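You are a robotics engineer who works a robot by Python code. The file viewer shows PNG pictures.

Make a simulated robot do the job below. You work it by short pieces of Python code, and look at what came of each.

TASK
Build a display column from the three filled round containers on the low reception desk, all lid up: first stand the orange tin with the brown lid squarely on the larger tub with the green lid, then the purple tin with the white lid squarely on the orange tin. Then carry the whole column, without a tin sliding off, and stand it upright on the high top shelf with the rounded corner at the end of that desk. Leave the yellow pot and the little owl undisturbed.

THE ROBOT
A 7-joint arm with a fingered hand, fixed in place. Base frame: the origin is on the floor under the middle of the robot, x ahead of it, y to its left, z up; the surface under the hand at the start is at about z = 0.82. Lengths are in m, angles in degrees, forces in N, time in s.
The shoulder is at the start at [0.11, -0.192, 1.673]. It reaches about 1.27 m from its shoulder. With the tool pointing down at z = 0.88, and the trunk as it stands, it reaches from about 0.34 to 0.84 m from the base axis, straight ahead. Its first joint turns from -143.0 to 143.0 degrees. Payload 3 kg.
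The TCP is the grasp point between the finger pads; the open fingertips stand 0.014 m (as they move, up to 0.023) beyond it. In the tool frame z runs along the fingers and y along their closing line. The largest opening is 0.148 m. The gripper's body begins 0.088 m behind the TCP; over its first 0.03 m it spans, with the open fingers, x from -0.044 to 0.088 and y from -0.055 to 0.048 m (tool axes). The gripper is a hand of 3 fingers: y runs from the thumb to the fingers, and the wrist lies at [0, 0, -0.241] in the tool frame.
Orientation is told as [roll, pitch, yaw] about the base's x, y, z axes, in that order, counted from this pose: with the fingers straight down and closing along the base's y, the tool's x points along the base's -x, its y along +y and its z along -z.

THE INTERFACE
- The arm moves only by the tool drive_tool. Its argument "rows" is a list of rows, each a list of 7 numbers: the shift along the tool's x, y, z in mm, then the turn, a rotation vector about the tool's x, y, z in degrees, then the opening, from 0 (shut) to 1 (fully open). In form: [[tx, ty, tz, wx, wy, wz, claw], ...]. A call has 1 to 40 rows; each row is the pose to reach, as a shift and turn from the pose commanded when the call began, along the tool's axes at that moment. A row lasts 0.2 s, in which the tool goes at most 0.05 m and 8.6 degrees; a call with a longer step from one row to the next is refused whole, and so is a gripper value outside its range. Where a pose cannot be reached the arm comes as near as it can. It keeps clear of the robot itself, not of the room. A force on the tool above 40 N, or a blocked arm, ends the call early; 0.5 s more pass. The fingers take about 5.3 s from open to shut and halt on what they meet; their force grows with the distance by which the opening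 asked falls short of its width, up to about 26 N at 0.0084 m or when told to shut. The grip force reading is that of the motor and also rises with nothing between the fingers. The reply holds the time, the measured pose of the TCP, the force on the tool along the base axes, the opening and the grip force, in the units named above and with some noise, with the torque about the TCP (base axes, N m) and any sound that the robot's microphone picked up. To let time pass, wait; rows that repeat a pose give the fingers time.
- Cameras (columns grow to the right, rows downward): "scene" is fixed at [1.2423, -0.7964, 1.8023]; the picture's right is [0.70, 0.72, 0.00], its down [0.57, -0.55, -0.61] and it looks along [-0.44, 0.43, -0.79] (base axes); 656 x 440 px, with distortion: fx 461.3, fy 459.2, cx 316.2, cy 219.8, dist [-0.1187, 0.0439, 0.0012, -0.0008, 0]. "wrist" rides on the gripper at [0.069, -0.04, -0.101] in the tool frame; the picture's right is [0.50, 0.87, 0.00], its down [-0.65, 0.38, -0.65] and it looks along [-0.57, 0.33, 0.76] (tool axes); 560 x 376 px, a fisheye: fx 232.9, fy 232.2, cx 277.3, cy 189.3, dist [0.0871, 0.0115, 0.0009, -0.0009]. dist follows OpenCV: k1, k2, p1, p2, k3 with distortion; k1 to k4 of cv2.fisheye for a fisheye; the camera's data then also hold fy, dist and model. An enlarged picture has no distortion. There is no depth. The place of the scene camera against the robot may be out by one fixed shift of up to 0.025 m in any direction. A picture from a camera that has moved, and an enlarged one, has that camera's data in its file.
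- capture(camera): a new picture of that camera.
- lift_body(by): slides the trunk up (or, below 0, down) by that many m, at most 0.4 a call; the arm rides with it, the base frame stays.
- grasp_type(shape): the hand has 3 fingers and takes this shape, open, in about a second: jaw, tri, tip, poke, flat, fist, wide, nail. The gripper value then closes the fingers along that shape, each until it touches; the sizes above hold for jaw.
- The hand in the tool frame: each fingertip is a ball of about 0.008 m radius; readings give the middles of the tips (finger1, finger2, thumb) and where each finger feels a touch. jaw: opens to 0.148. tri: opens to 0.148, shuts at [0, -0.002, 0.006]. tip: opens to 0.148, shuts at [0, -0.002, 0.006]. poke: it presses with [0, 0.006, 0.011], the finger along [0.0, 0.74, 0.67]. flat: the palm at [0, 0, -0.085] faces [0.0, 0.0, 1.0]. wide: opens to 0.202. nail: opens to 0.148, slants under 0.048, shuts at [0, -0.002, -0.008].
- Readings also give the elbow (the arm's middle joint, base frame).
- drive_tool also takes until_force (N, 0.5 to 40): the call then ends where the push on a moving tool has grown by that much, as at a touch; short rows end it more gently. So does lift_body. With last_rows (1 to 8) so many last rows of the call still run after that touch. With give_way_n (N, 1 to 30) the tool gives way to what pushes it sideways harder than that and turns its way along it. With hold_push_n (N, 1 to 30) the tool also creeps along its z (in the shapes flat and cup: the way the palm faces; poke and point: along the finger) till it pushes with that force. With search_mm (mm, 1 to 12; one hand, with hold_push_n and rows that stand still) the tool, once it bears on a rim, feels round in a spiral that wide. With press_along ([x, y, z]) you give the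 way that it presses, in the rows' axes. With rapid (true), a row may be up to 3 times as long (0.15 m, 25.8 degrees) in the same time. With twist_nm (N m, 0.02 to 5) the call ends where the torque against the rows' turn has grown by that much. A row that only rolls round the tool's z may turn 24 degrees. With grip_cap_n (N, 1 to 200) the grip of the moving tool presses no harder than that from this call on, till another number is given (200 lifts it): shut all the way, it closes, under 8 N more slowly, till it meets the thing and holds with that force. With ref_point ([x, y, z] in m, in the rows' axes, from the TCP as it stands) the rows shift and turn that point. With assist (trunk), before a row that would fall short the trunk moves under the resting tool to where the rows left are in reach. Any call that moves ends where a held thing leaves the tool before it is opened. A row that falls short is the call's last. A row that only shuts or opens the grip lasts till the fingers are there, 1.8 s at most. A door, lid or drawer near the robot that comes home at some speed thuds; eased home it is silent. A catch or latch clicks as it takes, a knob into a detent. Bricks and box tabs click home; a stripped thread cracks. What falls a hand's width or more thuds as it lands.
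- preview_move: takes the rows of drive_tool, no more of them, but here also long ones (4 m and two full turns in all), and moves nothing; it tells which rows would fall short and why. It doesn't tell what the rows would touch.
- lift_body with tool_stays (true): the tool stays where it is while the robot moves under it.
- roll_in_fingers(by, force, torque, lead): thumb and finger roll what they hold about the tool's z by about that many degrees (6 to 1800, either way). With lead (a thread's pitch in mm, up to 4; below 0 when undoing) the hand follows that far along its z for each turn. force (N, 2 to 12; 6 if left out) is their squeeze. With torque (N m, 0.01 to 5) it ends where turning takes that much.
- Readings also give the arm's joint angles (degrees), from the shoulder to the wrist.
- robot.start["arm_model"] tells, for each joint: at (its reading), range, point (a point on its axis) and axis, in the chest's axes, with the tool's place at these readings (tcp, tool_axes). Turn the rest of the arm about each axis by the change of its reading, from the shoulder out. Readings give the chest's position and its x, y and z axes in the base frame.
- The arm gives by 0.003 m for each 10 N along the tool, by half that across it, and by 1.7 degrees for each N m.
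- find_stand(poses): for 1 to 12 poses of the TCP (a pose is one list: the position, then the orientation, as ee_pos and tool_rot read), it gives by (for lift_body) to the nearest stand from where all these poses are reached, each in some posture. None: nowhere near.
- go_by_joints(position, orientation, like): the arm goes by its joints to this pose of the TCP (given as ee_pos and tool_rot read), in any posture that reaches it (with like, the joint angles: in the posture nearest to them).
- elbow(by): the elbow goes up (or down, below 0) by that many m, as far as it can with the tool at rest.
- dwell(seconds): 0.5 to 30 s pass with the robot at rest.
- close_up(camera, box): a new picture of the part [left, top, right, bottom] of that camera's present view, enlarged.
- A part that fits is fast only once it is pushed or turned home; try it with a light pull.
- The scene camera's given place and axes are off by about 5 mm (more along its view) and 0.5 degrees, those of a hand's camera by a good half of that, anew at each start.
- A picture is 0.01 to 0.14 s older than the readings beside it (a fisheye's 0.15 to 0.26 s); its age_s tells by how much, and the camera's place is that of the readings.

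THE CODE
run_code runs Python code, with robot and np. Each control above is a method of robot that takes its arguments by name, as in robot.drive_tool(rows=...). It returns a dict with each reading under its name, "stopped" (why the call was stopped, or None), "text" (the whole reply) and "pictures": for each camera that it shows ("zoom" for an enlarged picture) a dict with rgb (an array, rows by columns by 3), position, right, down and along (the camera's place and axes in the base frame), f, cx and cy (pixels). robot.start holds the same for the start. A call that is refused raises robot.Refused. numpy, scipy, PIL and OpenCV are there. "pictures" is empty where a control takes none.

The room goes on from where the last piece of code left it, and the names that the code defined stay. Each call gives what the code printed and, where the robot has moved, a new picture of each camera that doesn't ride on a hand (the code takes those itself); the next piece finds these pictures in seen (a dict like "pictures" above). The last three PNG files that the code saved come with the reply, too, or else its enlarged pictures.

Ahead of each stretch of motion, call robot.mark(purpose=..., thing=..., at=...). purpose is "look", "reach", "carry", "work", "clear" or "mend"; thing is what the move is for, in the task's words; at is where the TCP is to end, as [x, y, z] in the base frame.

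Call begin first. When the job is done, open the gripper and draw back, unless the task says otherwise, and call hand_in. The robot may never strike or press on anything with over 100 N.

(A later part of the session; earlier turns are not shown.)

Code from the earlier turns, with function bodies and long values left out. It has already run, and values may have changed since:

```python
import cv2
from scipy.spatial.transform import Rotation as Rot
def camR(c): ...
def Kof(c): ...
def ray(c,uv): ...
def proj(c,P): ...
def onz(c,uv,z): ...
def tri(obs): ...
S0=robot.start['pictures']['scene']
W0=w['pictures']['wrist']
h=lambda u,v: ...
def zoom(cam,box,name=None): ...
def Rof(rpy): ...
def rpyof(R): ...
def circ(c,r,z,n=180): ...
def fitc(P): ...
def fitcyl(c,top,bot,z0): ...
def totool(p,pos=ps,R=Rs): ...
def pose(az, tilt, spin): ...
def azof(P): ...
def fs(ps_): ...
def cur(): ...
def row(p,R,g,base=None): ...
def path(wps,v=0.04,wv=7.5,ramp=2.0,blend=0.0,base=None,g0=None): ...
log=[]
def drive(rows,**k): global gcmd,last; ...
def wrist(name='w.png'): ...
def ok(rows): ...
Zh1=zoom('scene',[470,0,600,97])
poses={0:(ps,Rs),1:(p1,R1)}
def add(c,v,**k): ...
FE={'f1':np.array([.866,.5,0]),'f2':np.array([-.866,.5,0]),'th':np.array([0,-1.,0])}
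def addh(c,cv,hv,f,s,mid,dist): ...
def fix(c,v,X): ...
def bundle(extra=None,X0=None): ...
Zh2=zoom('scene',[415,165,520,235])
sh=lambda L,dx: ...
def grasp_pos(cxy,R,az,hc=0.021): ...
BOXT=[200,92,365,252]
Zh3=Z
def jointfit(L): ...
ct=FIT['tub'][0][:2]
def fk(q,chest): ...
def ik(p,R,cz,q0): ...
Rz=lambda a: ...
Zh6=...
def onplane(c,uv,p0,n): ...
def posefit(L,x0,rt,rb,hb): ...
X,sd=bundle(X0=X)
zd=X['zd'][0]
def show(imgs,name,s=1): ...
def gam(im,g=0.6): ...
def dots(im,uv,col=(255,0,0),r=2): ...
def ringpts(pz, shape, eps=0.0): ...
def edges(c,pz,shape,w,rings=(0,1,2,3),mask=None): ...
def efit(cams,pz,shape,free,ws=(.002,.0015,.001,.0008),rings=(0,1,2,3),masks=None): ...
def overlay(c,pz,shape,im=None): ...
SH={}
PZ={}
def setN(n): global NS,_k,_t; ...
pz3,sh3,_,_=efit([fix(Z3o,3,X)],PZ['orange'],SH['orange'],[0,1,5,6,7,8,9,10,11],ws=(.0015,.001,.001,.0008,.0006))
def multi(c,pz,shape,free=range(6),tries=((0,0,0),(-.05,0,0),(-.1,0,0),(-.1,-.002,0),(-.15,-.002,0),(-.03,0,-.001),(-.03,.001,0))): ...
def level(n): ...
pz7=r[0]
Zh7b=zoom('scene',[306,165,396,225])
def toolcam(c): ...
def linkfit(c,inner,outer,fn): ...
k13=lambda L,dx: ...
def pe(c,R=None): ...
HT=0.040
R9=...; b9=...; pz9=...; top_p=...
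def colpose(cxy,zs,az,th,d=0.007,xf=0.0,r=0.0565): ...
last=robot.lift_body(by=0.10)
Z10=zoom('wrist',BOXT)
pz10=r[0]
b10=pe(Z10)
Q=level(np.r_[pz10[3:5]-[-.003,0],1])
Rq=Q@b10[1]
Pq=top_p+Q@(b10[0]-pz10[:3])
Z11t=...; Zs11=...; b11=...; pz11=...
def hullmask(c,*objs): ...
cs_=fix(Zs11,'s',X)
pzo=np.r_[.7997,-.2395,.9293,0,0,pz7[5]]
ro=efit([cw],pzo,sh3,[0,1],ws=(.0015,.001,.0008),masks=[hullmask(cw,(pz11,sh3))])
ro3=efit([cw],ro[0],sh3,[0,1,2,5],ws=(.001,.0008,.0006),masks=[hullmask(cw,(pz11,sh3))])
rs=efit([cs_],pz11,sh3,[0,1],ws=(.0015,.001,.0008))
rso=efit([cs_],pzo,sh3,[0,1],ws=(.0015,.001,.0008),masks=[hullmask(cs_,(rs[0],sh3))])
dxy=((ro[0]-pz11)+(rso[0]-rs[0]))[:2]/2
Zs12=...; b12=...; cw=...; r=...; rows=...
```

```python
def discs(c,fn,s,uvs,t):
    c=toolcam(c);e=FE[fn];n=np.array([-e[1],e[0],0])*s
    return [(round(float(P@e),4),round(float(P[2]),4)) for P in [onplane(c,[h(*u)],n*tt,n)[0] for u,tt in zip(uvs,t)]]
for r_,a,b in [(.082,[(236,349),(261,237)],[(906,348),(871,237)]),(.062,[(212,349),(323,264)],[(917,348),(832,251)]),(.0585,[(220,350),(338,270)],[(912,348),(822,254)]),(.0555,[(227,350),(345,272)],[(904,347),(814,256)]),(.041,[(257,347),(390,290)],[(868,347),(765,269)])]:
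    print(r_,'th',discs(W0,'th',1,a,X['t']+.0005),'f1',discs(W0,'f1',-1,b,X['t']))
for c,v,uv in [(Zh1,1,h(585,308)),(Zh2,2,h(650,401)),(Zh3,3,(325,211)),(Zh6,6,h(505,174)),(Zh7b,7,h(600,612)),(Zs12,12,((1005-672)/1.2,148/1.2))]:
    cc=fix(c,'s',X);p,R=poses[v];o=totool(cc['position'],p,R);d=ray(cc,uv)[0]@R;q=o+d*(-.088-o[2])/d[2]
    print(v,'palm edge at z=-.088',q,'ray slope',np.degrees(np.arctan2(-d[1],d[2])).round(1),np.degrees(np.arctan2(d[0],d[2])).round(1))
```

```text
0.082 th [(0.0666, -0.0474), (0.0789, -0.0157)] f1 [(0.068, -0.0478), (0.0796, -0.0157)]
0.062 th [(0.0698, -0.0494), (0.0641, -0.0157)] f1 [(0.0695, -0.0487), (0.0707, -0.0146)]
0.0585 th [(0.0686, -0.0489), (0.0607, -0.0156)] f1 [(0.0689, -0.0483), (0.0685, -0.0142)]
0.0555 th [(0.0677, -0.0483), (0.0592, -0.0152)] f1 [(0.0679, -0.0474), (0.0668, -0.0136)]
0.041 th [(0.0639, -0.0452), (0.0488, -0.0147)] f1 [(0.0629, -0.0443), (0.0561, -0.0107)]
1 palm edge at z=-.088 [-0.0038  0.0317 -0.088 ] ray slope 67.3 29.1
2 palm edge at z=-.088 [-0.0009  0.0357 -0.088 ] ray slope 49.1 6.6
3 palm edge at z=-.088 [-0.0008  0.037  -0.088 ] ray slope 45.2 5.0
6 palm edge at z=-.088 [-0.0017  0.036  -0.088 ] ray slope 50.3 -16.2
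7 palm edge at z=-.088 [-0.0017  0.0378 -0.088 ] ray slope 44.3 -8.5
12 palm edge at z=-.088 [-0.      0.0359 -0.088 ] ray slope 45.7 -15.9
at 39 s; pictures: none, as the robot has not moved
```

```python
_r=[.025,.041,.0555,.062,.082]
FM={'f':np.array([[.056,-.040,.044,-.007],[.0629,-.0443,.0561,-.0107],[.0679,-.0474,.0668,-.0136],[.0695,-.0487,.0707,-.0146],[.068,-.0478,.0796,-.0157]]),
    't':np.array([[.058,-.041,.037,-.013],[.0639,-.0452,.0488,-.0147],[.0677,-.0483,.0592,-.0152],[.0698,-.0494,.0641,-.0157],[.0666,-.0474,.0789,-.0157]])}
def handpts(r,rt=None):
    out={}
    for fn,e in FE.items():
        rr=rt if(fn=='th' and rt) else r;m=[np.interp(rr,_r,FM[fn[0]][:,k]) for k in range(4)]
        J=np.array([[.036,-.095],m[:2],m[2:],[rr,.006]]);L=[]
        for k,rad in enumerate((.01,.009,.008)):
            for t in np.linspace(0,1,10): a=J[k]*(1-t)+J[k+1]*t;L.append([*(e*a[0]+[0,0,a[1]]),rad])
        out[fn]=np.array(L)
    out['palm']=np.array([[rr*np.cos(a),rr*np.sin(a),-.085 if rr<.031 else -.088,0] for rr in np.linspace(0,.048,17) for a in np.linspace(0,2*np.pi,48,endpoint=False)])
    out['cam']=np.array([[.076,-.044,-.113,.022]])
    return out
def sdcyl(P,c,r,z0,z1):
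    a=np.linalg.norm(P[:,:2]-c,axis=1)-r;b=np.maximum(z0-P[:,2],P[:,2]-z1)
    return np.hypot(np.maximum(a,0),np.maximum(b,0))+np.minimum(np.maximum(a,b),0)
def clear(p,R,g,c,zs,rt=None):
    o={};lowz=9
    for k,A in handpts((g*.148+.0165)/2,rt).items():
        P=p+A[:,:3]@R.T;o[k]=round(1000*float((np.minimum(sdcyl(P,c,.043,zs,zs+.068),sdcyl(P,c,.0368,zs+.068,zs+.1475))-A[:,3]).min()),1);lowz=min(lowz,(P[:,2]-A[:,3]).min())
    o['floor']=round(1000*float(lowz-zs),1);return o
def unrow(r_,b): return b[0]+b[1]@np.array(r_[:3])/1000,b[1]@Rot.from_rotvec(r_[3:6],degrees=True).as_matrix(),r_[6]
def colpose(cxy,zs,az,th,d=0.009,xf=-0.002,r=0.0565):
    R=pose(az,th,az-90);a=np.radians(az);M=np.r_[np.array(cxy)+xf*np.array([np.cos(a),np.sin(a)]),zs+0.068-d]
    return M-R@np.array([0,r/2,0.006]),R
cc_=np.array([.7992,-.2385]);zdk=.8213;AZ=4.75;TH=33
Pc,Rc=colpose(cc_,zdk,AZ,TH);print(Pc,rpyof(Rc),clear(Pc,Rc,.715,cc_,zdk),clear(Pc,Rc,.652,cc_,zdk,.032))
p12,R12=cur();b=((p12+b12[0])/2,R12)
Ppre=Pc-0.014*Rc[:,2]
r_open=[row(*b,0.5,b),row(*b,0.64,b)]
r_go=path([(Ppre,Rc,.78)],wv=6,base=b,g0=.78)
for i,r_ in enumerate(r_go): r_[6]=min(.78,.64+.035*(i+1));print(i,clear(*unrow(r_,b),cc_,zdk))
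print(ok(r_open+r_go+[row(Pc,Rc,.72,b)]))
```

```text
[ 0.7703 -0.2409  0.8699] [ 33.     0.   -85.25] {'f1': 2.0, 'f2': 2.0, 'th': 26.0, 'palm': 1.1, 'cam': 89.6, 'floor': 2.3} {'f1': -2.0, 'f2': -2.0, 'th': 1.5, 'palm': 1.1, 'cam': 89.6, 'floor': 18.2}
0 {'f1': 12.6, 'f2': 14.4, 'th': 12.2, 'palm': 61.4, 'cam': 86.5, 'floor': 110.7}
1 {'f1': 12.7, 'f2': 18.0, 'th': 15.8, 'palm': 56.6, 'cam': 81.9, 'floor': 104.2}
2 {'f1': 12.0, 'f2': 21.8, 'th': 20.0, 'palm': 50.5, 'cam': 76.3, 'floor': 95.3}
3 {'f1': 9.8, 'f2': 25.1, 'th': 24.5, 'palm': 44.7, 'cam': 71.4, 'floor': 86.1}
4 {'f1': 5.3, 'f2': 25.4, 'th': 25.3, 'palm': 39.3, 'cam': 67.7, 'floor': 77.4}
5 {'f1': 1.5, 'f2': 25.4, 'th': 23.8, 'palm': 34.3, 'cam': 65.4, 'floor': 68.7}
6 {'f1': -1.2, 'f2': 24.9, 'th': 24.9, 'palm': 29.7, 'cam': 64.9, 'floor': 60.1}
7 {'f1': -1.8, 'f2': 23.5, 'th': 27.3, 'palm': 25.6, 'cam': 66.3, 'floor': 51.6}
8 {'f1': -1.9, 'f2': 22.2, 'th': 29.5, 'palm': 22.0, 'cam': 69.6, 'floor': 43.2}
9 {'f1': 0.8, 'f2': 18.8, 'th': 31.8, 'palm': 18.8, 'cam': 74.7, 'floor': 34.9}
10 {'f1': 6.0, 'f2': 15.3, 'th': 33.9, 'palm': 16.2, 'cam': 81.1, 'floor': 26.9}
11 {'f1': 8.0, 'f2': 11.4, 'th': 35.8, 'palm': 16.6, 'cam': 88.7, 'floor': 19.1}
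12 {'f1': 7.1, 'f2': 8.4, 'th': 37.2, 'palm': 15.3, 'cam': 94.3, 'floor': 13.3}
13 {'f1': 7.4, 'f2': 7.4, 'th': 37.6, 'palm': 14.8, 'cam': 96.1, 'floor': 11.4}
True
at 39 s; pictures: scene
```

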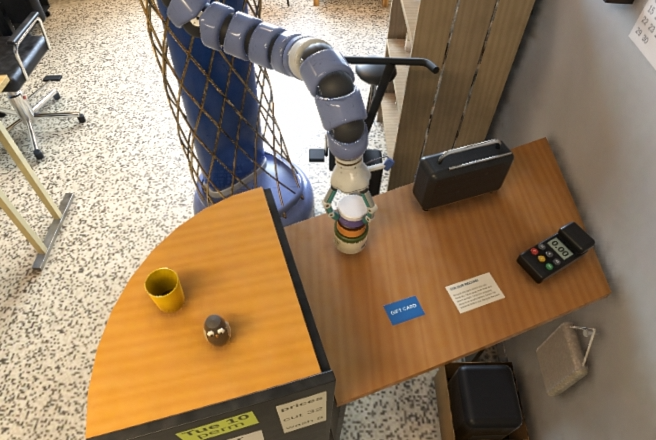

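```python
r_go=path([(np.r_[cc_+[.001,0],.925],pose(AZ,13,AZ-97),.84),(np.r_[cc_+[-.014,-.001],.895],pose(AZ,25,AZ-90),.85,.016),(Ppre,Rc,.80,.012)],wv=6.5,base=b,g0=.66,blend=.4)
r_open=[row(*b,0.5,b),row(*b,0.66,b)]
cl=[clear(*unrow(r_,b),cc_,zdk) for r_ in r_go]
for i,c in enumerate(cl): print(i,c)
if min(min(c.values()) for c in cl)>7 and ok(r_open+r_go+[row(Pc,Rc,.72,b)]):
    robot.mark(purpose='clear',thing='purple tin with the white lid',at=b[0].tolist())
    drive(r_open)
    robot.mark(purpose='reach',thing='tub with the green lid (foot of the column)',at=Pc.tolist())
    drive(r_go);poses[13]=cur();W13=wrist()
    Zs13=zoom('scene',[280,165,415,265]);show([Zs13['rgb']],'z.png',2)
```

```text
0 {'f1': 12.6, 'f2': 13.2, 'th': 11.2, 'palm': 62.2, 'cam': 87.3, 'floor': 111.4}
1 {'f1': 13.7, 'f2': 14.3, 'th': 12.1, 'palm': 59.8, 'cam': 85.1, 'floor': 108.7}
2 {'f1': 15.1, 'f2': 15.7, 'th': 13.4, 'palm': 56.7, 'cam': 82.1, 'floor': 104.5}
3 {'f1': 16.6, 'f2': 17.1, 'th': 14.6, 'palm': 53.6, 'cam': 79.2, 'floor': 100.3}
4 {'f1': 18.1, 'f2': 18.6, 'th': 15.8, 'palm': 50.4, 'cam': 76.4, 'floor': 96.1}
5 {'f1': 19.6, 'f2': 20.0, 'th': 16.9, 'palm': 47.3, 'cam': 73.7, 'floor': 91.9}
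6 {'f1': 20.4, 'f2': 21.5, 'th': 18.0, 'palm': 44.2, 'cam': 71.1, 'floor': 87.7}
7 {'f1': 20.2, 'f2': 22.9, 'th': 19.0, 'palm': 41.1, 'cam': 68.7, 'floor': 83.6}
8 {'f1': 19.9, 'f2': 21.2, 'th': 20.1, 'palm': 38.0, 'cam': 66.5, 'floor': 79.5}
9 {'f1': 18.1, 'f2': 18.8, 'th': 19.7, 'palm': 34.6, 'cam': 64.2, 'floor': 75.2}
10 {'f1': 11.0, 'f2': 12.4, 'th': 18.4, 'palm': 25.5, 'cam': 61.4, 'floor': 61.9}
11 {'f1': 3.9, 'f2': 4.9, 'th': 22.5, 'palm': 14.6, 'cam': 63.5, 'floor': 42.8}
12 {'f1': 5.2, 'f2': 5.0, 'th': 27.2, 'palm': 8.8, 'cam': 72.5, 'floor': 27.6}
13 {'f1': 11.9, 'f2': 11.8, 'th': 32.8, 'palm': 9.4, 'cam': 84.0, 'floor': 18.9}
14 {'f1': 9.3, 'f2': 9.3, 'th': 37.0, 'palm': 14.1, 'cam': 92.8, 'floor': 12.9}
15 {'f1': 8.6, 'f2': 8.6, 'th': 38.9, 'palm': 14.8, 'cam': 96.1, 'floor': 10.6}
at 39 s; pictures: none, as the robot has not moved
```

```python
r_go=path([(np.r_[cc_+[-.001,0],.935],pose(AZ,15,AZ-100),.85),(np.r_[cc_+[-.028,-.0023],.912],pose(AZ,30,AZ-90),.85,.014),(Ppre,Rc,.80,.012)],wv=6.5,base=b,g0=.66,blend=.4)
cl=[clear(*unrow(r_,b),cc_,zdk) for r_ in r_go]
print([min(c.values()) for c in cl])
if min(min(c.values()) for c in cl)>7 and ok(r_open+r_go+[row(Pc,Rc,.72,b)]):
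    robot.mark(purpose='clear',thing='purple tin with the white lid',at=b[0].tolist())
    drive(r_open)
    robot.mark(purpose='reach',thing='tub with the green lid (foot of the column)',at=Pc.tolist())
    drive(r_go);poses[13]=cur();W13=wrist()
    Zs13=zoom('scene',[280,165,415,265]);show([Zs13['rgb']],'z.png',2)
```

```text
[11.2, 12.5, 14.1, 15.7, 17.2, 18.7, 20.1, 20.9, 20.8, 17.2, 13.4, 14.3, 16.1, 14.8, 10.2, 8.6]
time_s: 40.4
ee_pos: [0.7996, -0.2389, 0.9512]
tool_rot: [3.7, 7.5, -148.7]
contact_force: [0.1, 0.0, 0.3]
mean force: [0.2, -0.16, 0.6]
torque: [0.01, 0.0, 0.02]
finger_gap: 0.0951
grip_force: 0.0
shape: jaw
fingertips: [[0.0494, 0.028, 0.0062], [-0.0492, 0.0282, 0.0062], [-0.0005, -0.057, 0.0056]]
joint angles: [34.7, 10.6, -31.7, 19.7, -53.9, -36.2, 37.0]
elbow: [0.5132, -0.1437, 1.1955]
joints allow a turn about the tool's z of: [130.0, -210.0]
trunk travel left (down, up): [-0.699, 0.191]
chest position: [0.0022, -0.0025, 1.4966]
chest axes: [[1.0, 0.0, -0.0017], [0.0, 1.0, 0.0013], [0.0017, -0.0013, 1.0]]
time_s: 44.0
ee_pos: [0.7617, -0.2407, 0.8816]
tool_rot: [32.9, 0.1, -85.2]
contact_force: [0.2, -0.7, -0.1]
torque: [0.02, 0.01, -0.01]
finger_gap: 0.1163
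grip_force: 0.1
shape: jaw
fingertips: [[0.058, 0.032, 0.0065], [-0.0586, 0.0326, 0.0055], [-0.0001, -0.0667, 0.0053]]
joint angles: [25.2, 2.2, -29.0, 27.5, -37.6, -27.9, -45.2]
elbow: [0.4006, -0.0923, 1.0964]
joints allow a turn about the tool's z of: [220.0, -200.0]
trunk travel left (down, up): [-0.699, 0.191]
chest position: [0.0032, -0.0006, 1.4949]
chest axes: [[1.0, 0.0001, -0.0013], [-0.0001, 1.0, 0.0011], [0.0013, -0.0011, 1.0]]
at 44 s; pictures: scene, w.png, z.png
```

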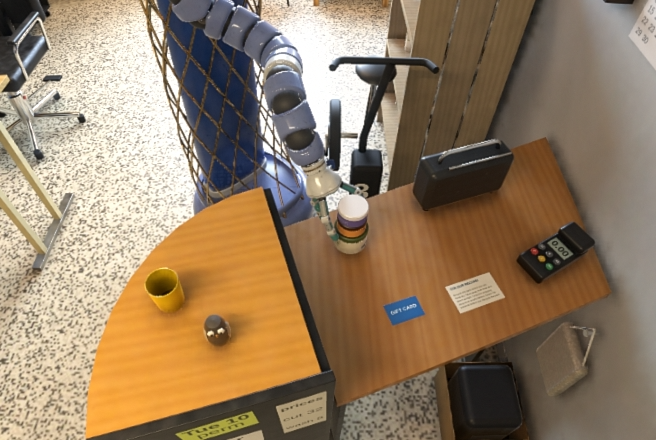

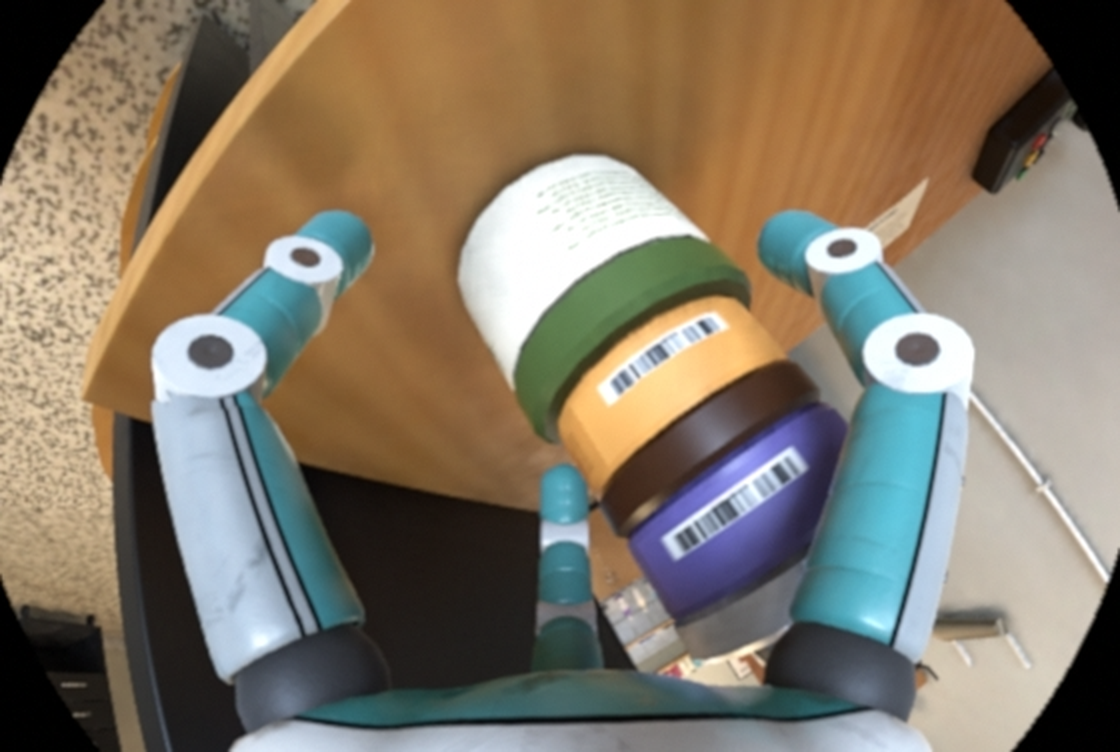

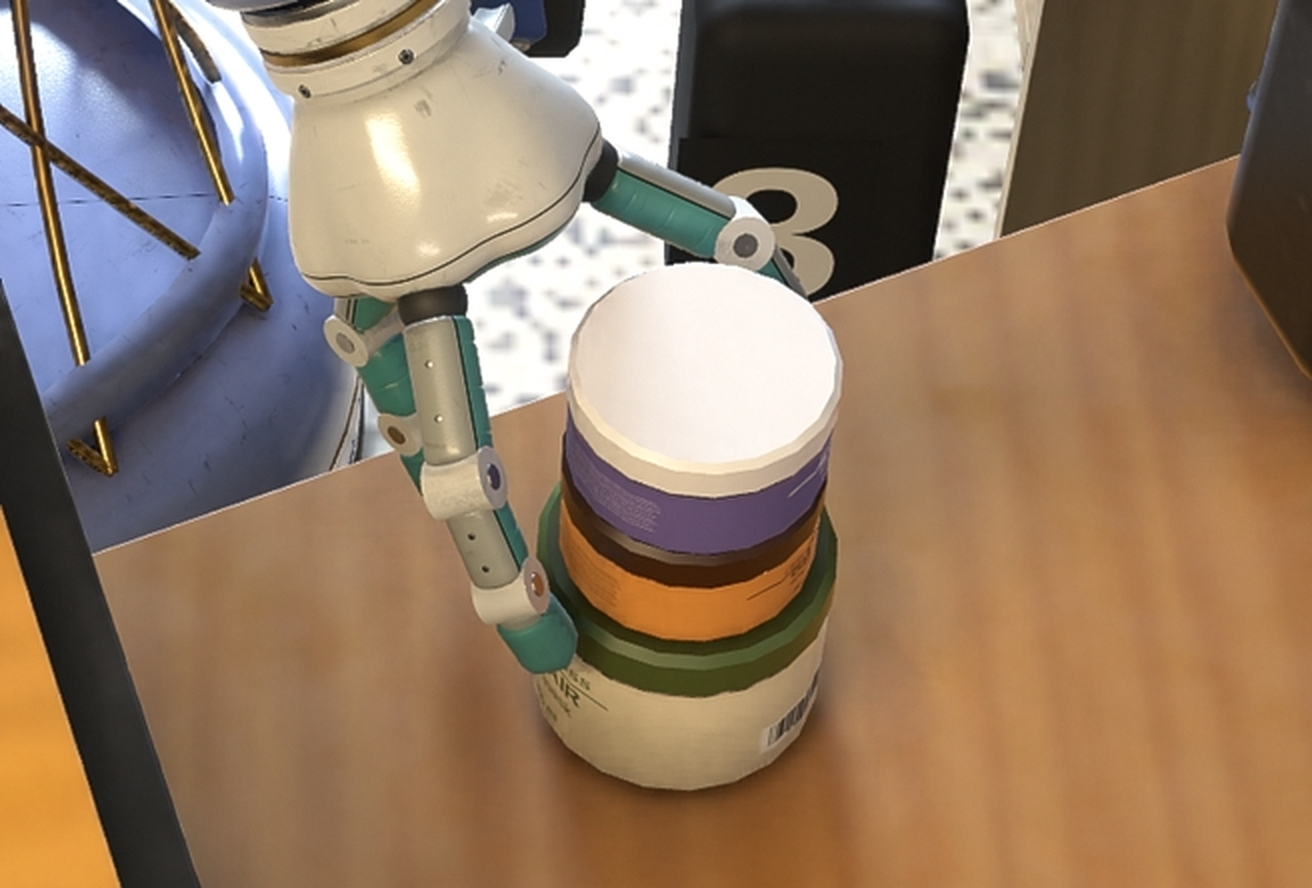

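```python
BOXC=[215,65,440,290]
Z13=zoom('wrist',BOXC);b13=pe(Z13);cw=fix(Z13,13,X);print(b13[0],cur()[0])
def tubfit(cw,pz,free=range(6)):
    best=None
    for dd in ((0,0,0),(.002,0,0),(-.002,0,0),(0,0,.002),(0,0,-.002),(0,.002,0),(0,-.002,0)):
        q=pz+np.r_[dd,0,0,0]
        r=efit([cw],q,SH['tub'],free,ws=(.002,.0015,.001,.001,.0008,.0006),masks=[hullmask(cw,(q+[0,0,HT,0,0,0],sh3))])
        if best is None or r[2]/r[3][0]<best[2]/best[3][0]: best=r
    return best
r=tubfit(cw,PZ['tub']);print(r[0],r[2:]);r=tubfit(cw,PZ['tub'],[0,1,2,5]);pz13=r[0];print(r[0],r[2:])
def tipsover(c,tips_,rad=.008):
    c=toolcam(c);im=gam(c['rgb'],.8)
    for t in tips_:
        v=np.array(t)-c['position'];v/=np.linalg.norm(v);a=np.cross(v,[0,0,1]);a/=np.linalg.norm(a);b_=np.cross(v,a)
        im=dots(im,proj(c,[t+rad*(a*np.cos(q)+b_*np.sin(q)) for q in np.linspace(0,6.28,30)]),r=2)
    return im
ft=np.array([FE[k]*.0664+[0,0,.006] for k in('f1','f2','th')])
show([tipsover(zoom('wrist',bx),ft) for bx in ([125,95,195,165],[250,220,315,285],[370,95,440,165])],'t.png',.9)
show([overlay(cw,pz13,SH['tub'])],'z.png',1.5)
```

```text
[ 0.7636 -0.2403  0.8826] [ 0.7617 -0.2407  0.8816]
[ 0.7998 -0.237   0.889  -0.0007 -0.0004 -0.0746] (0.08522813355488534, [127])
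[ 0.7998 -0.237   0.889   0.      0.     -0.0768] (0.08319649213155497, [130])
at 44 s; pictures: t.png, z.png
```

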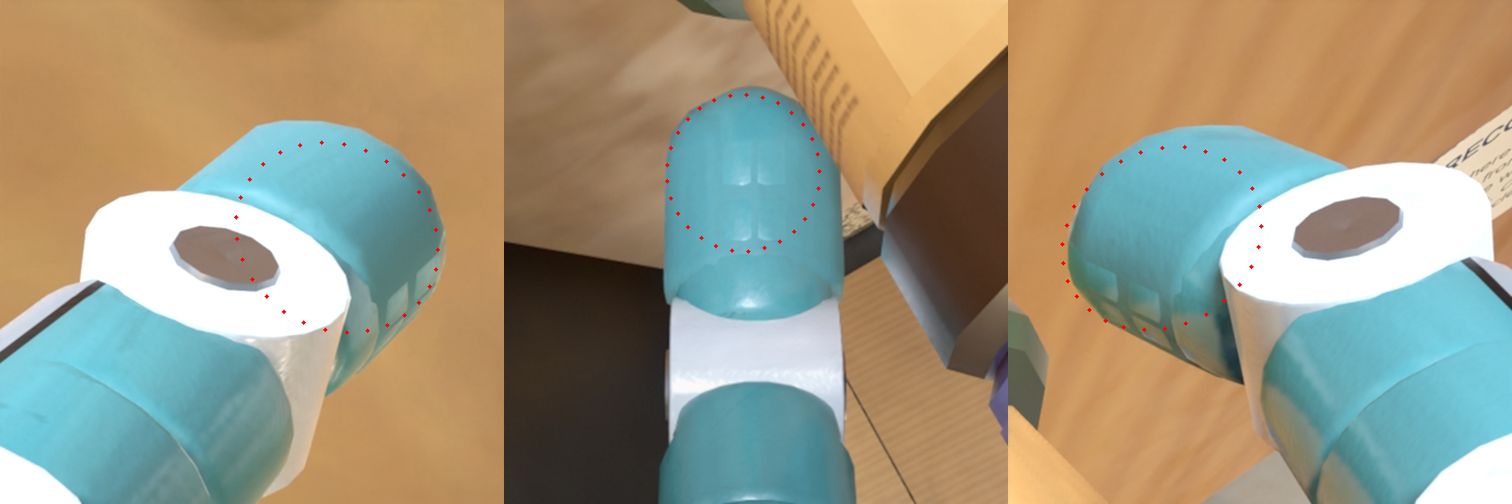

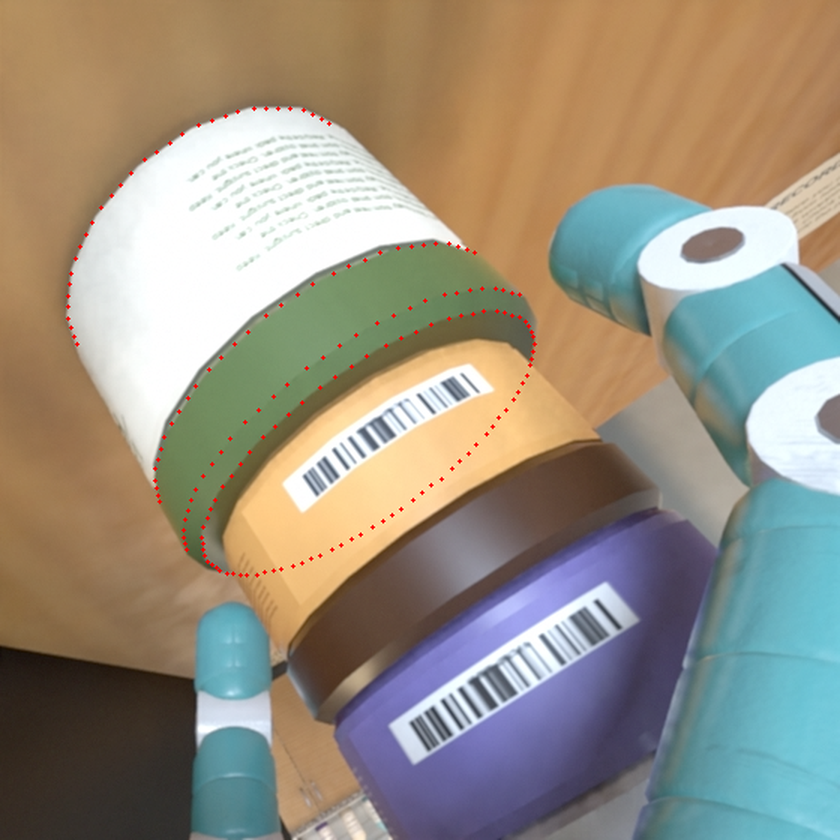

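```python
Pc,Rc=colpose(pz13[:2],pz13[2]-.068,AZ,TH,d=0.0088,xf=-0.0025)
rows=path([(Pc,Rc,.715,.004)],base=b13,ramp=1)
drive(rows,until_force=3);poses[14]=cur()
Z14=zoom('wrist',BOXC);b14=pe(Z14);cw=fix(Z14,14,X);r=tubfit(cw,pz13+np.r_[b14[0]-Pc,0,0,0]);pz14=r[0];print(r[0],r[2:])
def reltips(b,pz,az=AZ):
    a=np.radians(az);F=np.array([[np.cos(a),np.sin(a),0],[-np.sin(a),np.cos(a),0],[0,0,1]])
    return ((b[0]+np.array(last['fingertips'])@b[1].T-pz[:3])@F.T*1000).round(1)
rt=reltips(b14,pz14);print(rt)
if -12<rt[:2,2].mean()<-6 and abs(rt[:2,1].mean())<1.8 and abs(rt[:2,0].mean())<3:
    p,R=cur()
    drive([row(p,R,.64),row(p,R,.45),row(p,R,.45)],grip_cap_n=200);poses[15]=cur()
    Z15=zoom('wrist',BOXC);b15=pe(Z15);cw=fix(Z15,15,X);r=tubfit(cw,pz14+np.r_[b15[0]-b14[0],0,0,0]);pz15=r[0];print(r[0],r[2:]);print(reltips(b15,pz15))
W15=wrist();show([zoom('scene',[280,165,415,265])['rgb']],'z.png',1.6)
```

```text
time_s: 45.6
ee_pos: [0.7693, -0.2384, 0.8699]
tool_rot: [33.0, 0.2, -85.4]
contact_force: [0.2, 0.5, 0.7]
torque: [0.0, -0.01, -0.02]
finger_gap: 0.1054
grip_force: 0.0
shape: jaw
fingertips: [[0.0531, 0.0298, 0.0059], [-0.0534, 0.0304, 0.0061], [0.0003, -0.061, 0.006]]
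joint angles: [27.1, 2.2, -28.7, 26.5, -36.6, -27.1, -44.2]
elbow: [0.3985, -0.0998, 1.0945]
joints allow a turn about the tool's z of: [220.0, -190.0]
trunk travel left (down, up): [-0.699, 0.191]
chest position: [0.0032, -0.0006, 1.4949]
chest axes: [[1.0, 0.0, -0.0013], [0.0, 1.0, 0.0011], [0.0013, -0.0011, 1.0]]
[ 0.7991 -0.2373  0.8903  0.0005 -0.001  -0.0707] (0.09631486262392096, [124])
[[ -0.9  52.6  -8. ]
 [ -0.5 -53.9  -8.2]
 [-77.1   0.2 -57.7]]
time_s: 48.6
ee_pos: [0.7711, -0.2393, 0.8711]
tool_rot: [33.0, 0.2, -85.4]
contact_force: [2.3, 0.1, 5.1]
mean force: [0.98, -0.23, 2.36]
torque: [-0.03, -0.04, -0.03]
finger_gap: 0.0733
grip_force: 21.1
shape: jaw
fingertips: [[0.0449, 0.0211, 0.0046], [-0.0467, 0.0222, 0.0054], [-0.0003, -0.0338, 0.0023]]
touch: [[0.0415, 0.0212, 0.0046], [-0.0416, 0.0216, 0.0042], [0.0001, -0.0292, 0.0059]]
joint angles: [27.0, 2.2, -28.7, 26.5, -36.7, -27.1, -44.2]
elbow: [0.3985, -0.0998, 1.0945]
joints allow a turn about the tool's z of: [220.0, -190.0]
trunk travel left (down, up): [-0.699, 0.191]
chest position: [0.0029, -0.0005, 1.4949]
chest axes: [[1.0, 0.0, -0.0011], [0.0, 1.0, 0.001], [0.0011, -0.001, 1.0]]
[ 0.7981 -0.2411  0.8907 -0.0331  0.0089 -0.072 ] (0.10637001958155554, [83])
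[[ -6.5  48.4 -12.1]
 [ -5.4 -43.2 -12.5]
 [-53.9   3.4 -40.3]]
at 49 s; pictures: scene, w.png, z.png
```

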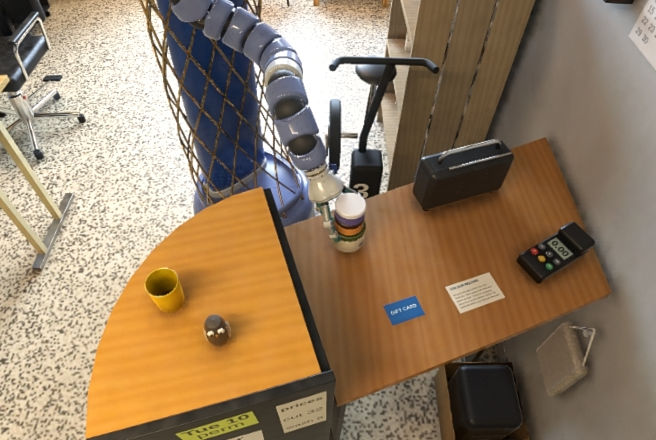

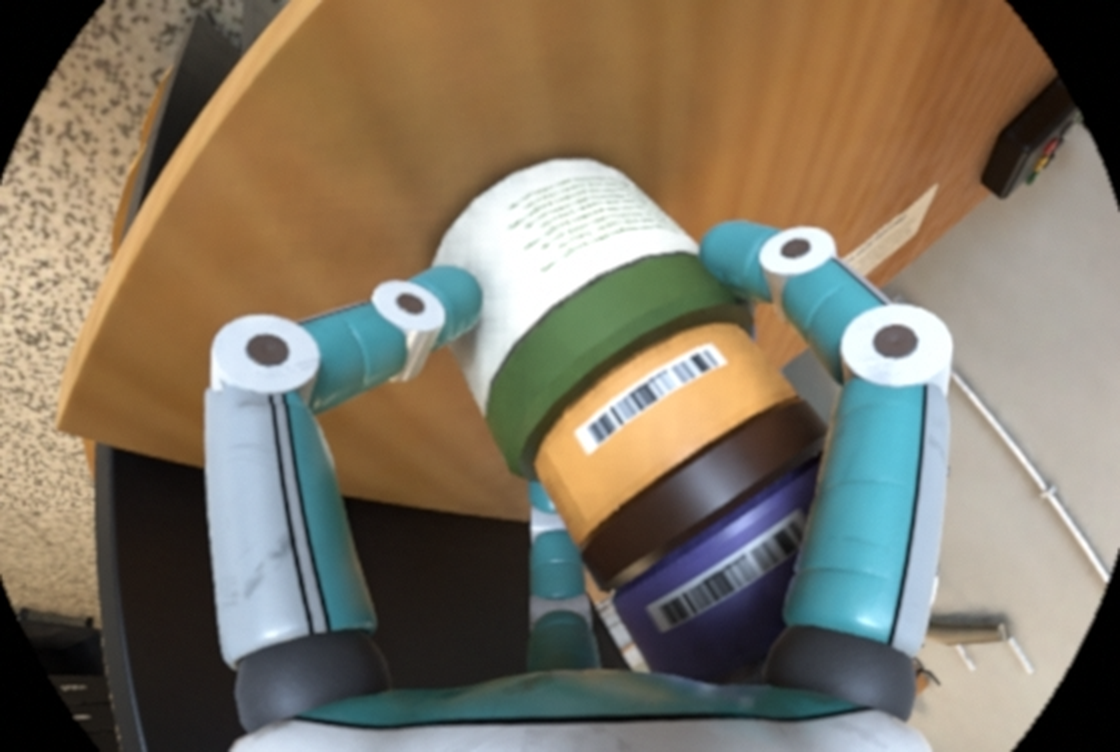

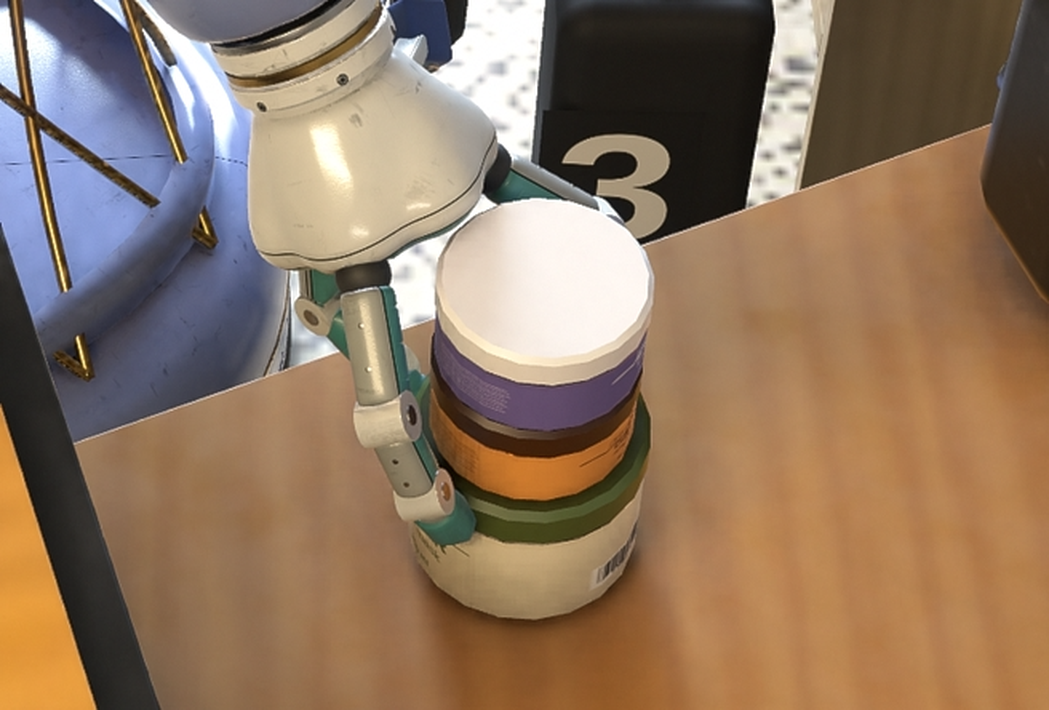

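```python
def tubfit2(cw,pz,n=30,seed=0,sp=(.004,.002,.002,.04,.02)):
    rng=np.random.default_rng(seed);out=[]
    for i in range(n):
        q=pz+(np.r_[rng.normal(size=5)*sp,0] if i else 0)
        try:
            for ws in ((.004,.003,.002),(.0015,.001,.0008,.0006)):
                nn=np.r_[q[3:5],1]
                r=efit([cw],q,SH['tub'],range(5),ws=ws,masks=[hullmask(cw,(q+np.r_[nn*HT,0,0,0],sh3))]);q=r[0]
            out.append(r)
        except Exception as e: pass
    out.sort(key=lambda r:r[2]/r[3][0]**3);return out
cw=fix(Z15,15,X);o=tubfit2(cw,pz14+np.r_[b15[0]-b14[0]+[-.004,0,0],-.03,0,0])
for r in o[:4]: print(r[0],r[2:])
pz15=o[0][0];print(reltips(b15,pz15))
Zs15=zoom('scene',[303,185,408,255]);cs_=fix(Zs15,'s',X)
im=overlay(cs_,pz15,SH['tub']);im=overlay(cs_,pz15+np.r_[np.r_[pz15[3:5],1]*.079,0,0,0],sh3,im)
show([overlay(cw,pz15,SH['tub']),im],'z.png',1.3)
show([zoom('wrist',[290,250,416,376])['rgb'],zoom('wrist',[205,65,345,205])['rgb']],'t.png',1.2)
```

```text
[ 0.7914 -0.2379  0.8888 -0.0007  0.0011 -0.0707] (0.09035072899048031, [110])
[ 0.7915 -0.2379  0.8888 -0.0006  0.0008 -0.0707] (0.09386904882159411, [110])
[ 0.7915 -0.2379  0.8888 -0.0006  0.0008 -0.0707] (0.10087386098549507, [110])
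[ 0.7914 -0.2379  0.8888 -0.0005  0.0012 -0.0707] (0.10328482104906722, [110])
[[ -0.1  44.7 -10.3]
 [  1.  -46.9 -10.7]
 [-47.5  -0.3 -38.4]]
at 49 s; pictures: z.png, t.png
```

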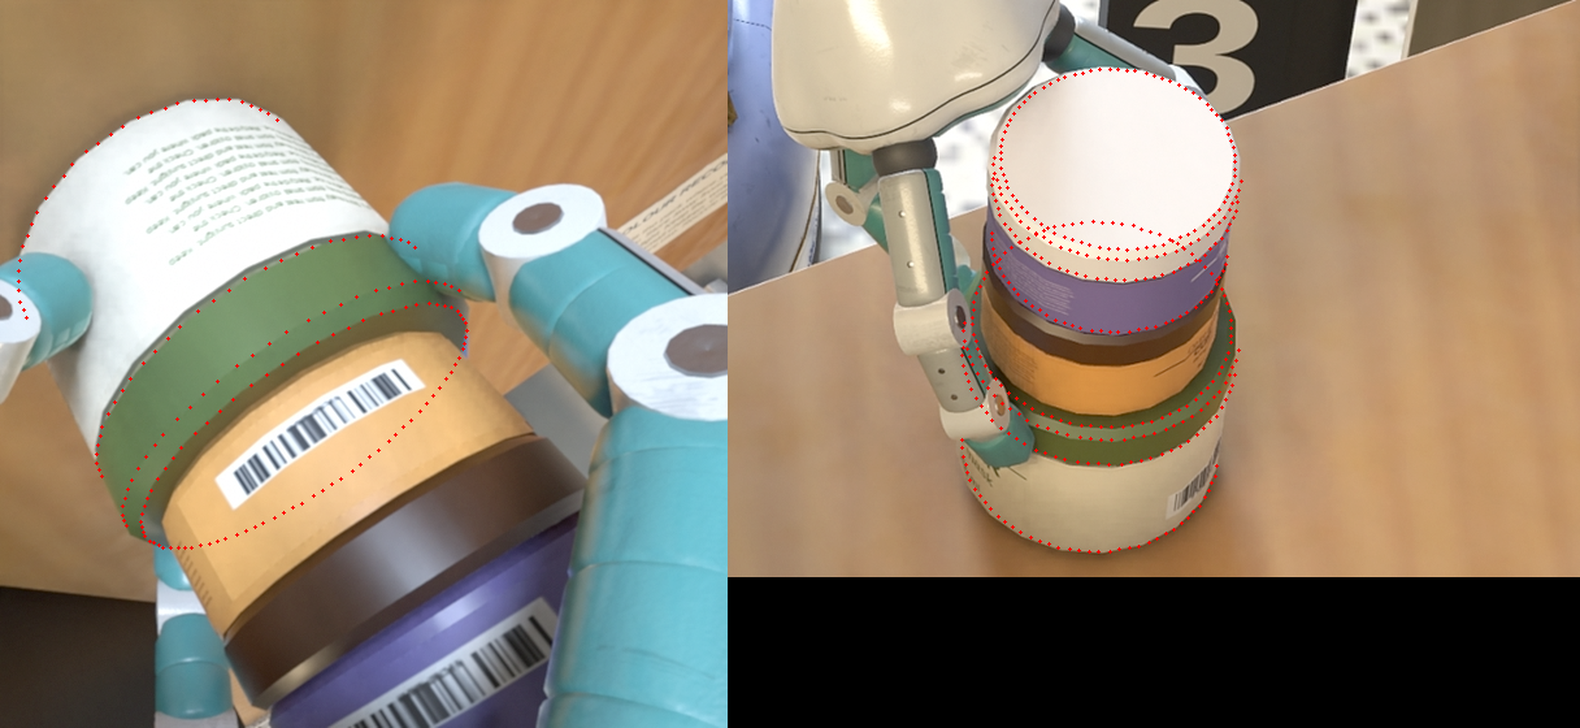

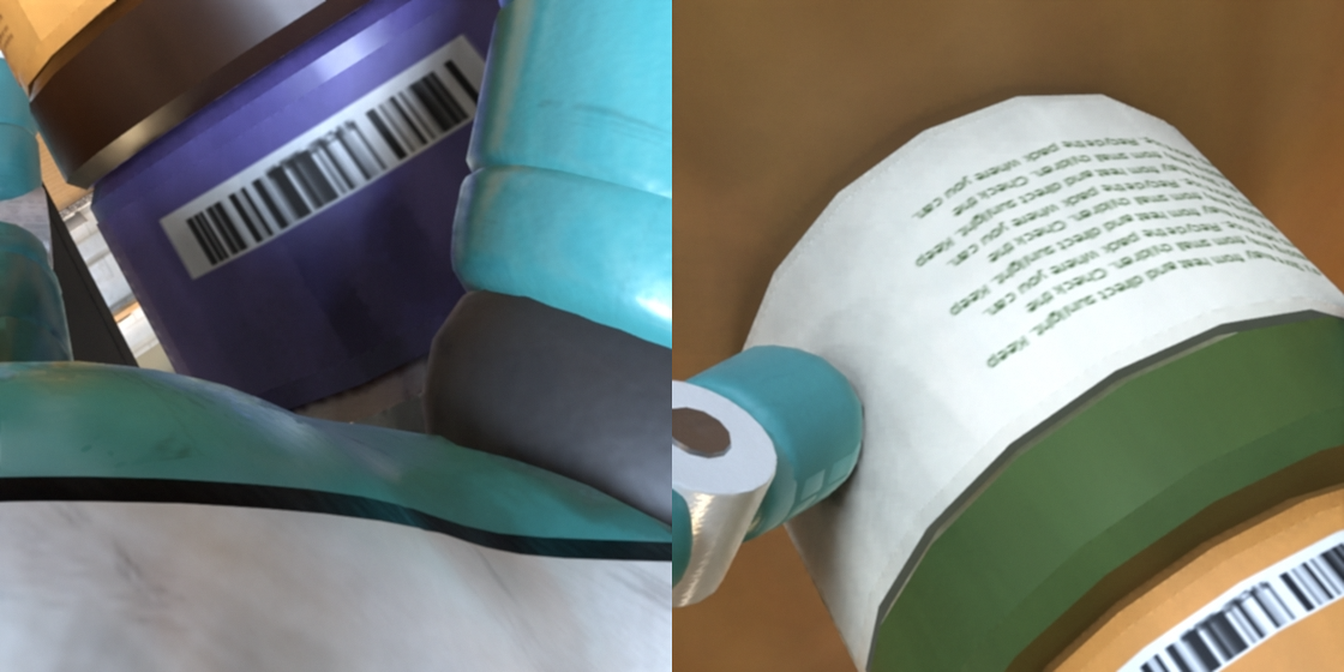

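```python
def colstate(v,prev,bprev,n=8):
    poses[v]=cur();Z=zoom('wrist',BOXC);b=pe(Z);cw=fix(Z,v,X);Q=b[1]@bprev[1].T
    nn=Q@np.r_[prev[3:5],1];q=np.r_[b[0]+Q@(prev[:3]-bprev[0]),nn[:2]/nn[2],prev[5]+Rot.from_matrix(Q).as_rotvec()[2]]
    r=tubfit2(cw,q,n=n,sp=(.0015,.001,.0015,.03,.01))[0];pz=r[0];az=np.degrees(np.arctan2(b[1][1,2],b[1][0,2]))
    print('tub',pz,r[2:],'tilt deg',np.degrees(pz[3:5]).round(2));print(reltips(b,pz,az))
    return pz,b,cw
CS=np.array([.775,-.535])
robot.mark(purpose='carry',thing='column of tub and two tins',at=colpose(CS,1.042,-20,TH)[0].tolist())
p,R=cur()
drive([row(p+[0,0,z_],R,.45) for z_ in (.0015,.0035,.0055,.007)])
pz16,b16,cw=colstate(16,pz15,b15)
Zs16=zoom('scene',[303,185,408,255]);cs_=fix(Zs16,'s',X)
im=overlay(cs_,pz16,SH['tub']);im=overlay(cs_,pz16+np.r_[np.r_[pz16[3:5],1]*.079,0,0,0],sh3,im)
show([overlay(cw,pz16,SH['tub']),im],'z.png',1.3)
```

```text
time_s: 50.0
ee_pos: [0.7703, -0.2383, 0.8754]
tool_rot: [32.8, 0.2, -85.3]
contact_force: [-0.5, 0.1, -4.7]
torque: [0.0, 0.09, 0.0]
finger_gap: 0.073
grip_force: 20.7
shape: jaw
fingertips: [[0.0453, 0.0206, 0.006], [-0.0467, 0.0222, 0.0054], [-0.0005, -0.0347, 0.0042]]
touch: [[0.0408, 0.0205, 0.0052], [-0.0422, 0.0222, 0.0059], [-0.0005, -0.0297, 0.0073]]
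joint angles: [26.4, 2.3, -28.7, 26.8, -37.1, -27.5, -44.1]
elbow: [0.4004, -0.0963, 1.0948]
joints allow a turn about the tool's z of: [220.0, -190.0]
trunk travel left (down, up): [-0.699, 0.191]
chest position: [0.0037, -0.0008, 1.4948]
chest axes: [[1.0, 0.0, -0.0016], [0.0, 1.0, 0.0012], [0.0016, -0.0012, 1.0]]
tub [ 0.7894 -0.2385  0.8919 -0.0072 -0.0007 -0.0689] (0.07198743168037823, [110]) tilt deg [-0.42 -0.04]
[[  1.4  45.3 -10.4]
 [  1.9 -46.7  -9.3]
 [-46.3  -0.1 -39. ]]
at 50 s; pictures: scene, z.png
```

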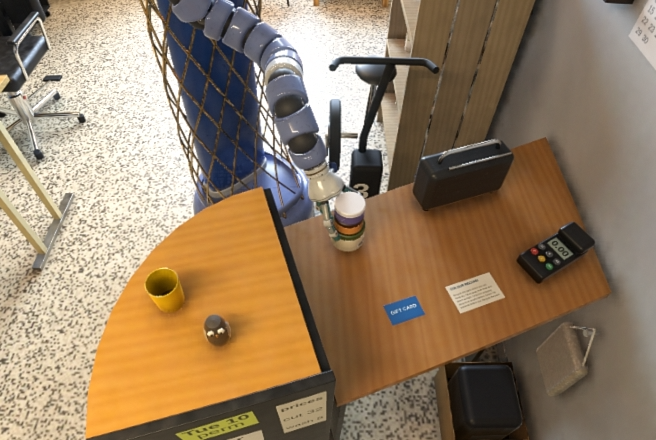

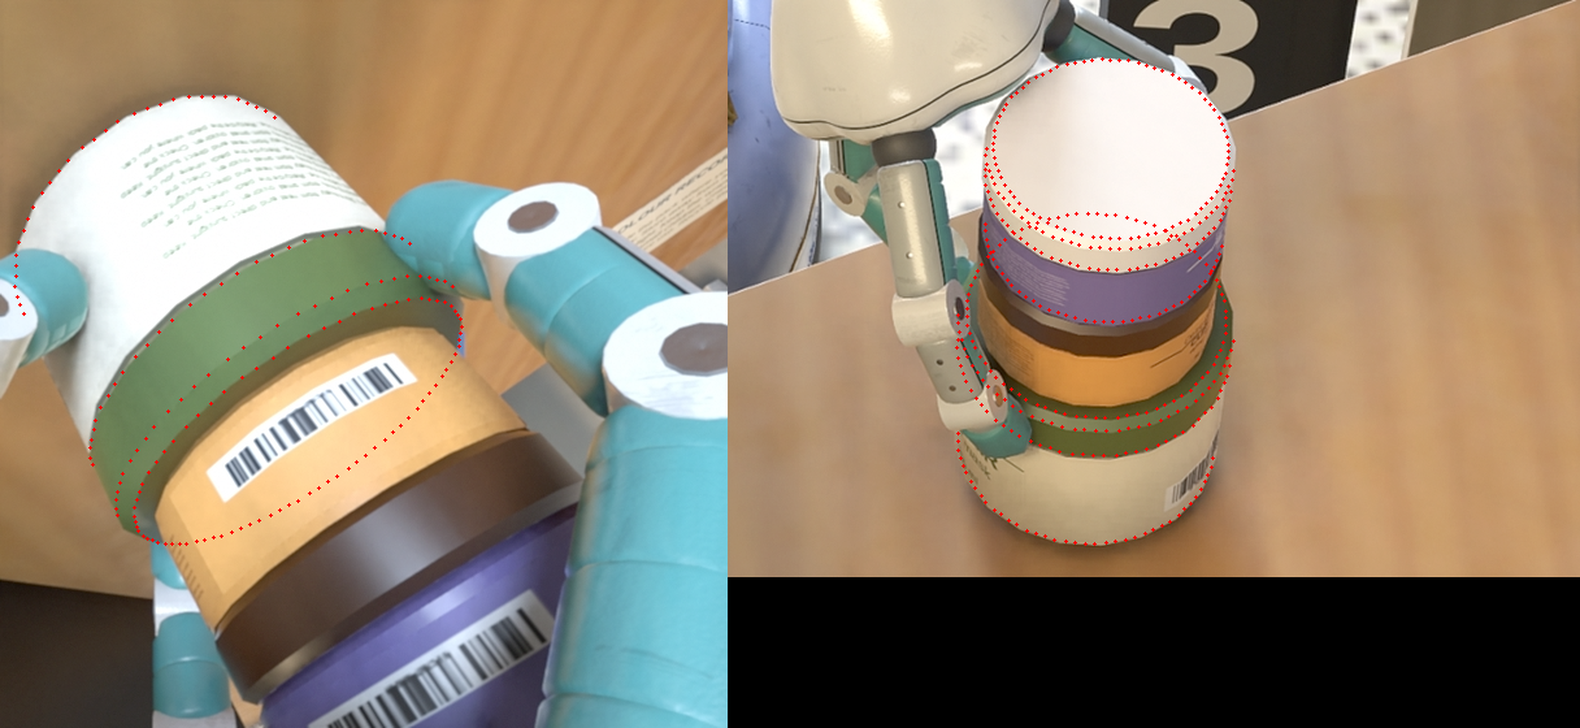

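```python
zsh=1.0418;Sx=fix(S0,'s',X)
print('pot base, owl base',onz(Sx,[h(340,598),h(437,672)],zsh)[:,:2])
print('shelf rim',onz(Sx,[h(525,375),h(440,403),h(360,452),h(290,520),h(641,745)],zsh)[:,:2].round(3).tolist())
CS=np.array([.765,-.558]);AZ2=-20.
def carry_rows(b,pz,dz=0.):
    Q=Rz(AZ2-AZ)@level(np.r_[pz[3:5],1]);R2=Q@b[1];Ps=np.r_[CS,zsh+.068-dz]+Q@(b[0]-pz[:3])
    mid=np.r_[b[0][:2]+.2*(Ps-b[0])[:2],Ps[2]+.028]
    return path([(mid,Rz(.2*(AZ2-AZ))@b[1],.45,.017),(Ps+[.001,.012,.028],R2,.45,.021),(Ps+[0,0,.012],R2,.45,.010)],blend=.8,ramp=3,base=b),Ps,R2
rows,Ps,R2=carry_rows(b16,pz16,0.18);good=ok(rows+[row(Ps-[0,0,.006],R2,.45,b16),row(Ps-.1*R2[:,2],R2,.8,b16)]);print(len(rows),good)
pz17,b17,cw=colstate(17,pz16,b16,n=3)
if good and np.abs(pz17-pz16)[:3].max()<0.003:
    robot.mark(purpose='carry',thing='column of tub and two tins',at=(Ps+[0,0,.18]).tolist())
    last=robot.lift_body(by=0.18);log.append(last);print(last['text'])
    pz18,b18,cw=colstate(18,pz17,b17,n=4)
    u=proj(Sx,pz18[:3])[0];Zs18=zoom('scene',[u[0]-60,u[1]-45,u[0]+60,u[1]+35]);cs_=fix(Zs18,'s',X)
    im=overlay(cs_,pz18,SH['tub']);im=overlay(cs_,pz18+np.r_[np.r_[pz18[3:5],1]*.079,0,0,0],sh3,im)
    show([overlay(cw,pz18,SH['tub']),im],'z.png',1.3)
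```

```text
pot base, owl base [[ 0.7553 -0.699 ]
 [ 0.8776 -0.6774]]
shelf rim [[0.661, -0.394], [0.628, -0.487], [0.623, -0.588], [0.646, -0.687], [1.049, -0.593]]
22 True
tub [ 0.7894 -0.2385  0.8919 -0.0076 -0.0006 -0.0689] (0.07278852839760545, [110]) tilt deg [-0.43 -0.03]
[[  1.5  45.3 -10.4]
 [  2.  -46.7  -9.4]
 [-46.2  -0.1 -39. ]]
time_s: 53.0
ee_pos: [0.7695, -0.2418, 1.0556]
tool_rot: [32.8, 0.2, -85.3]
contact_force: [0.2, 0.5, -5.1]
torque: [-0.01, 0.1, 0.01]
finger_gap: 0.0734
grip_force: 21.3
shape: jaw
fingertips: [[0.0453, 0.0206, 0.006], [-0.047, 0.0215, 0.0058], [-0.0005, -0.0347, 0.0042]]
touch: [[0.0414, 0.0196, 0.0059], [-0.0417, 0.022, 0.006], [0.0006, -0.0305, 0.0071]]
joint angles: [26.4, 2.3, -28.8, 26.8, -37.3, -27.5, -44.2]
elbow: [0.404, -0.0935, 1.2775]
trunk travel left (down, up): [-0.879, 0.011]
chest position: [0.0033, -0.0022, 1.675]
chest axes: [[1.0, 0.0, -0.0016], [0.0, 1.0, 0.0013], [0.0016, -0.0013, 1.0]]
tub [ 0.7892 -0.238   1.0744 -0.009  -0.0032 -0.0689] (0.0775818836472086, [116]) tilt deg [-0.52 -0.18]
[[  1.4  45.3 -10.1]
 [  1.5 -47.   -9.8]
 [-46.3  -0.2 -38.7]]
at 53 s; pictures: scene, z.png
```

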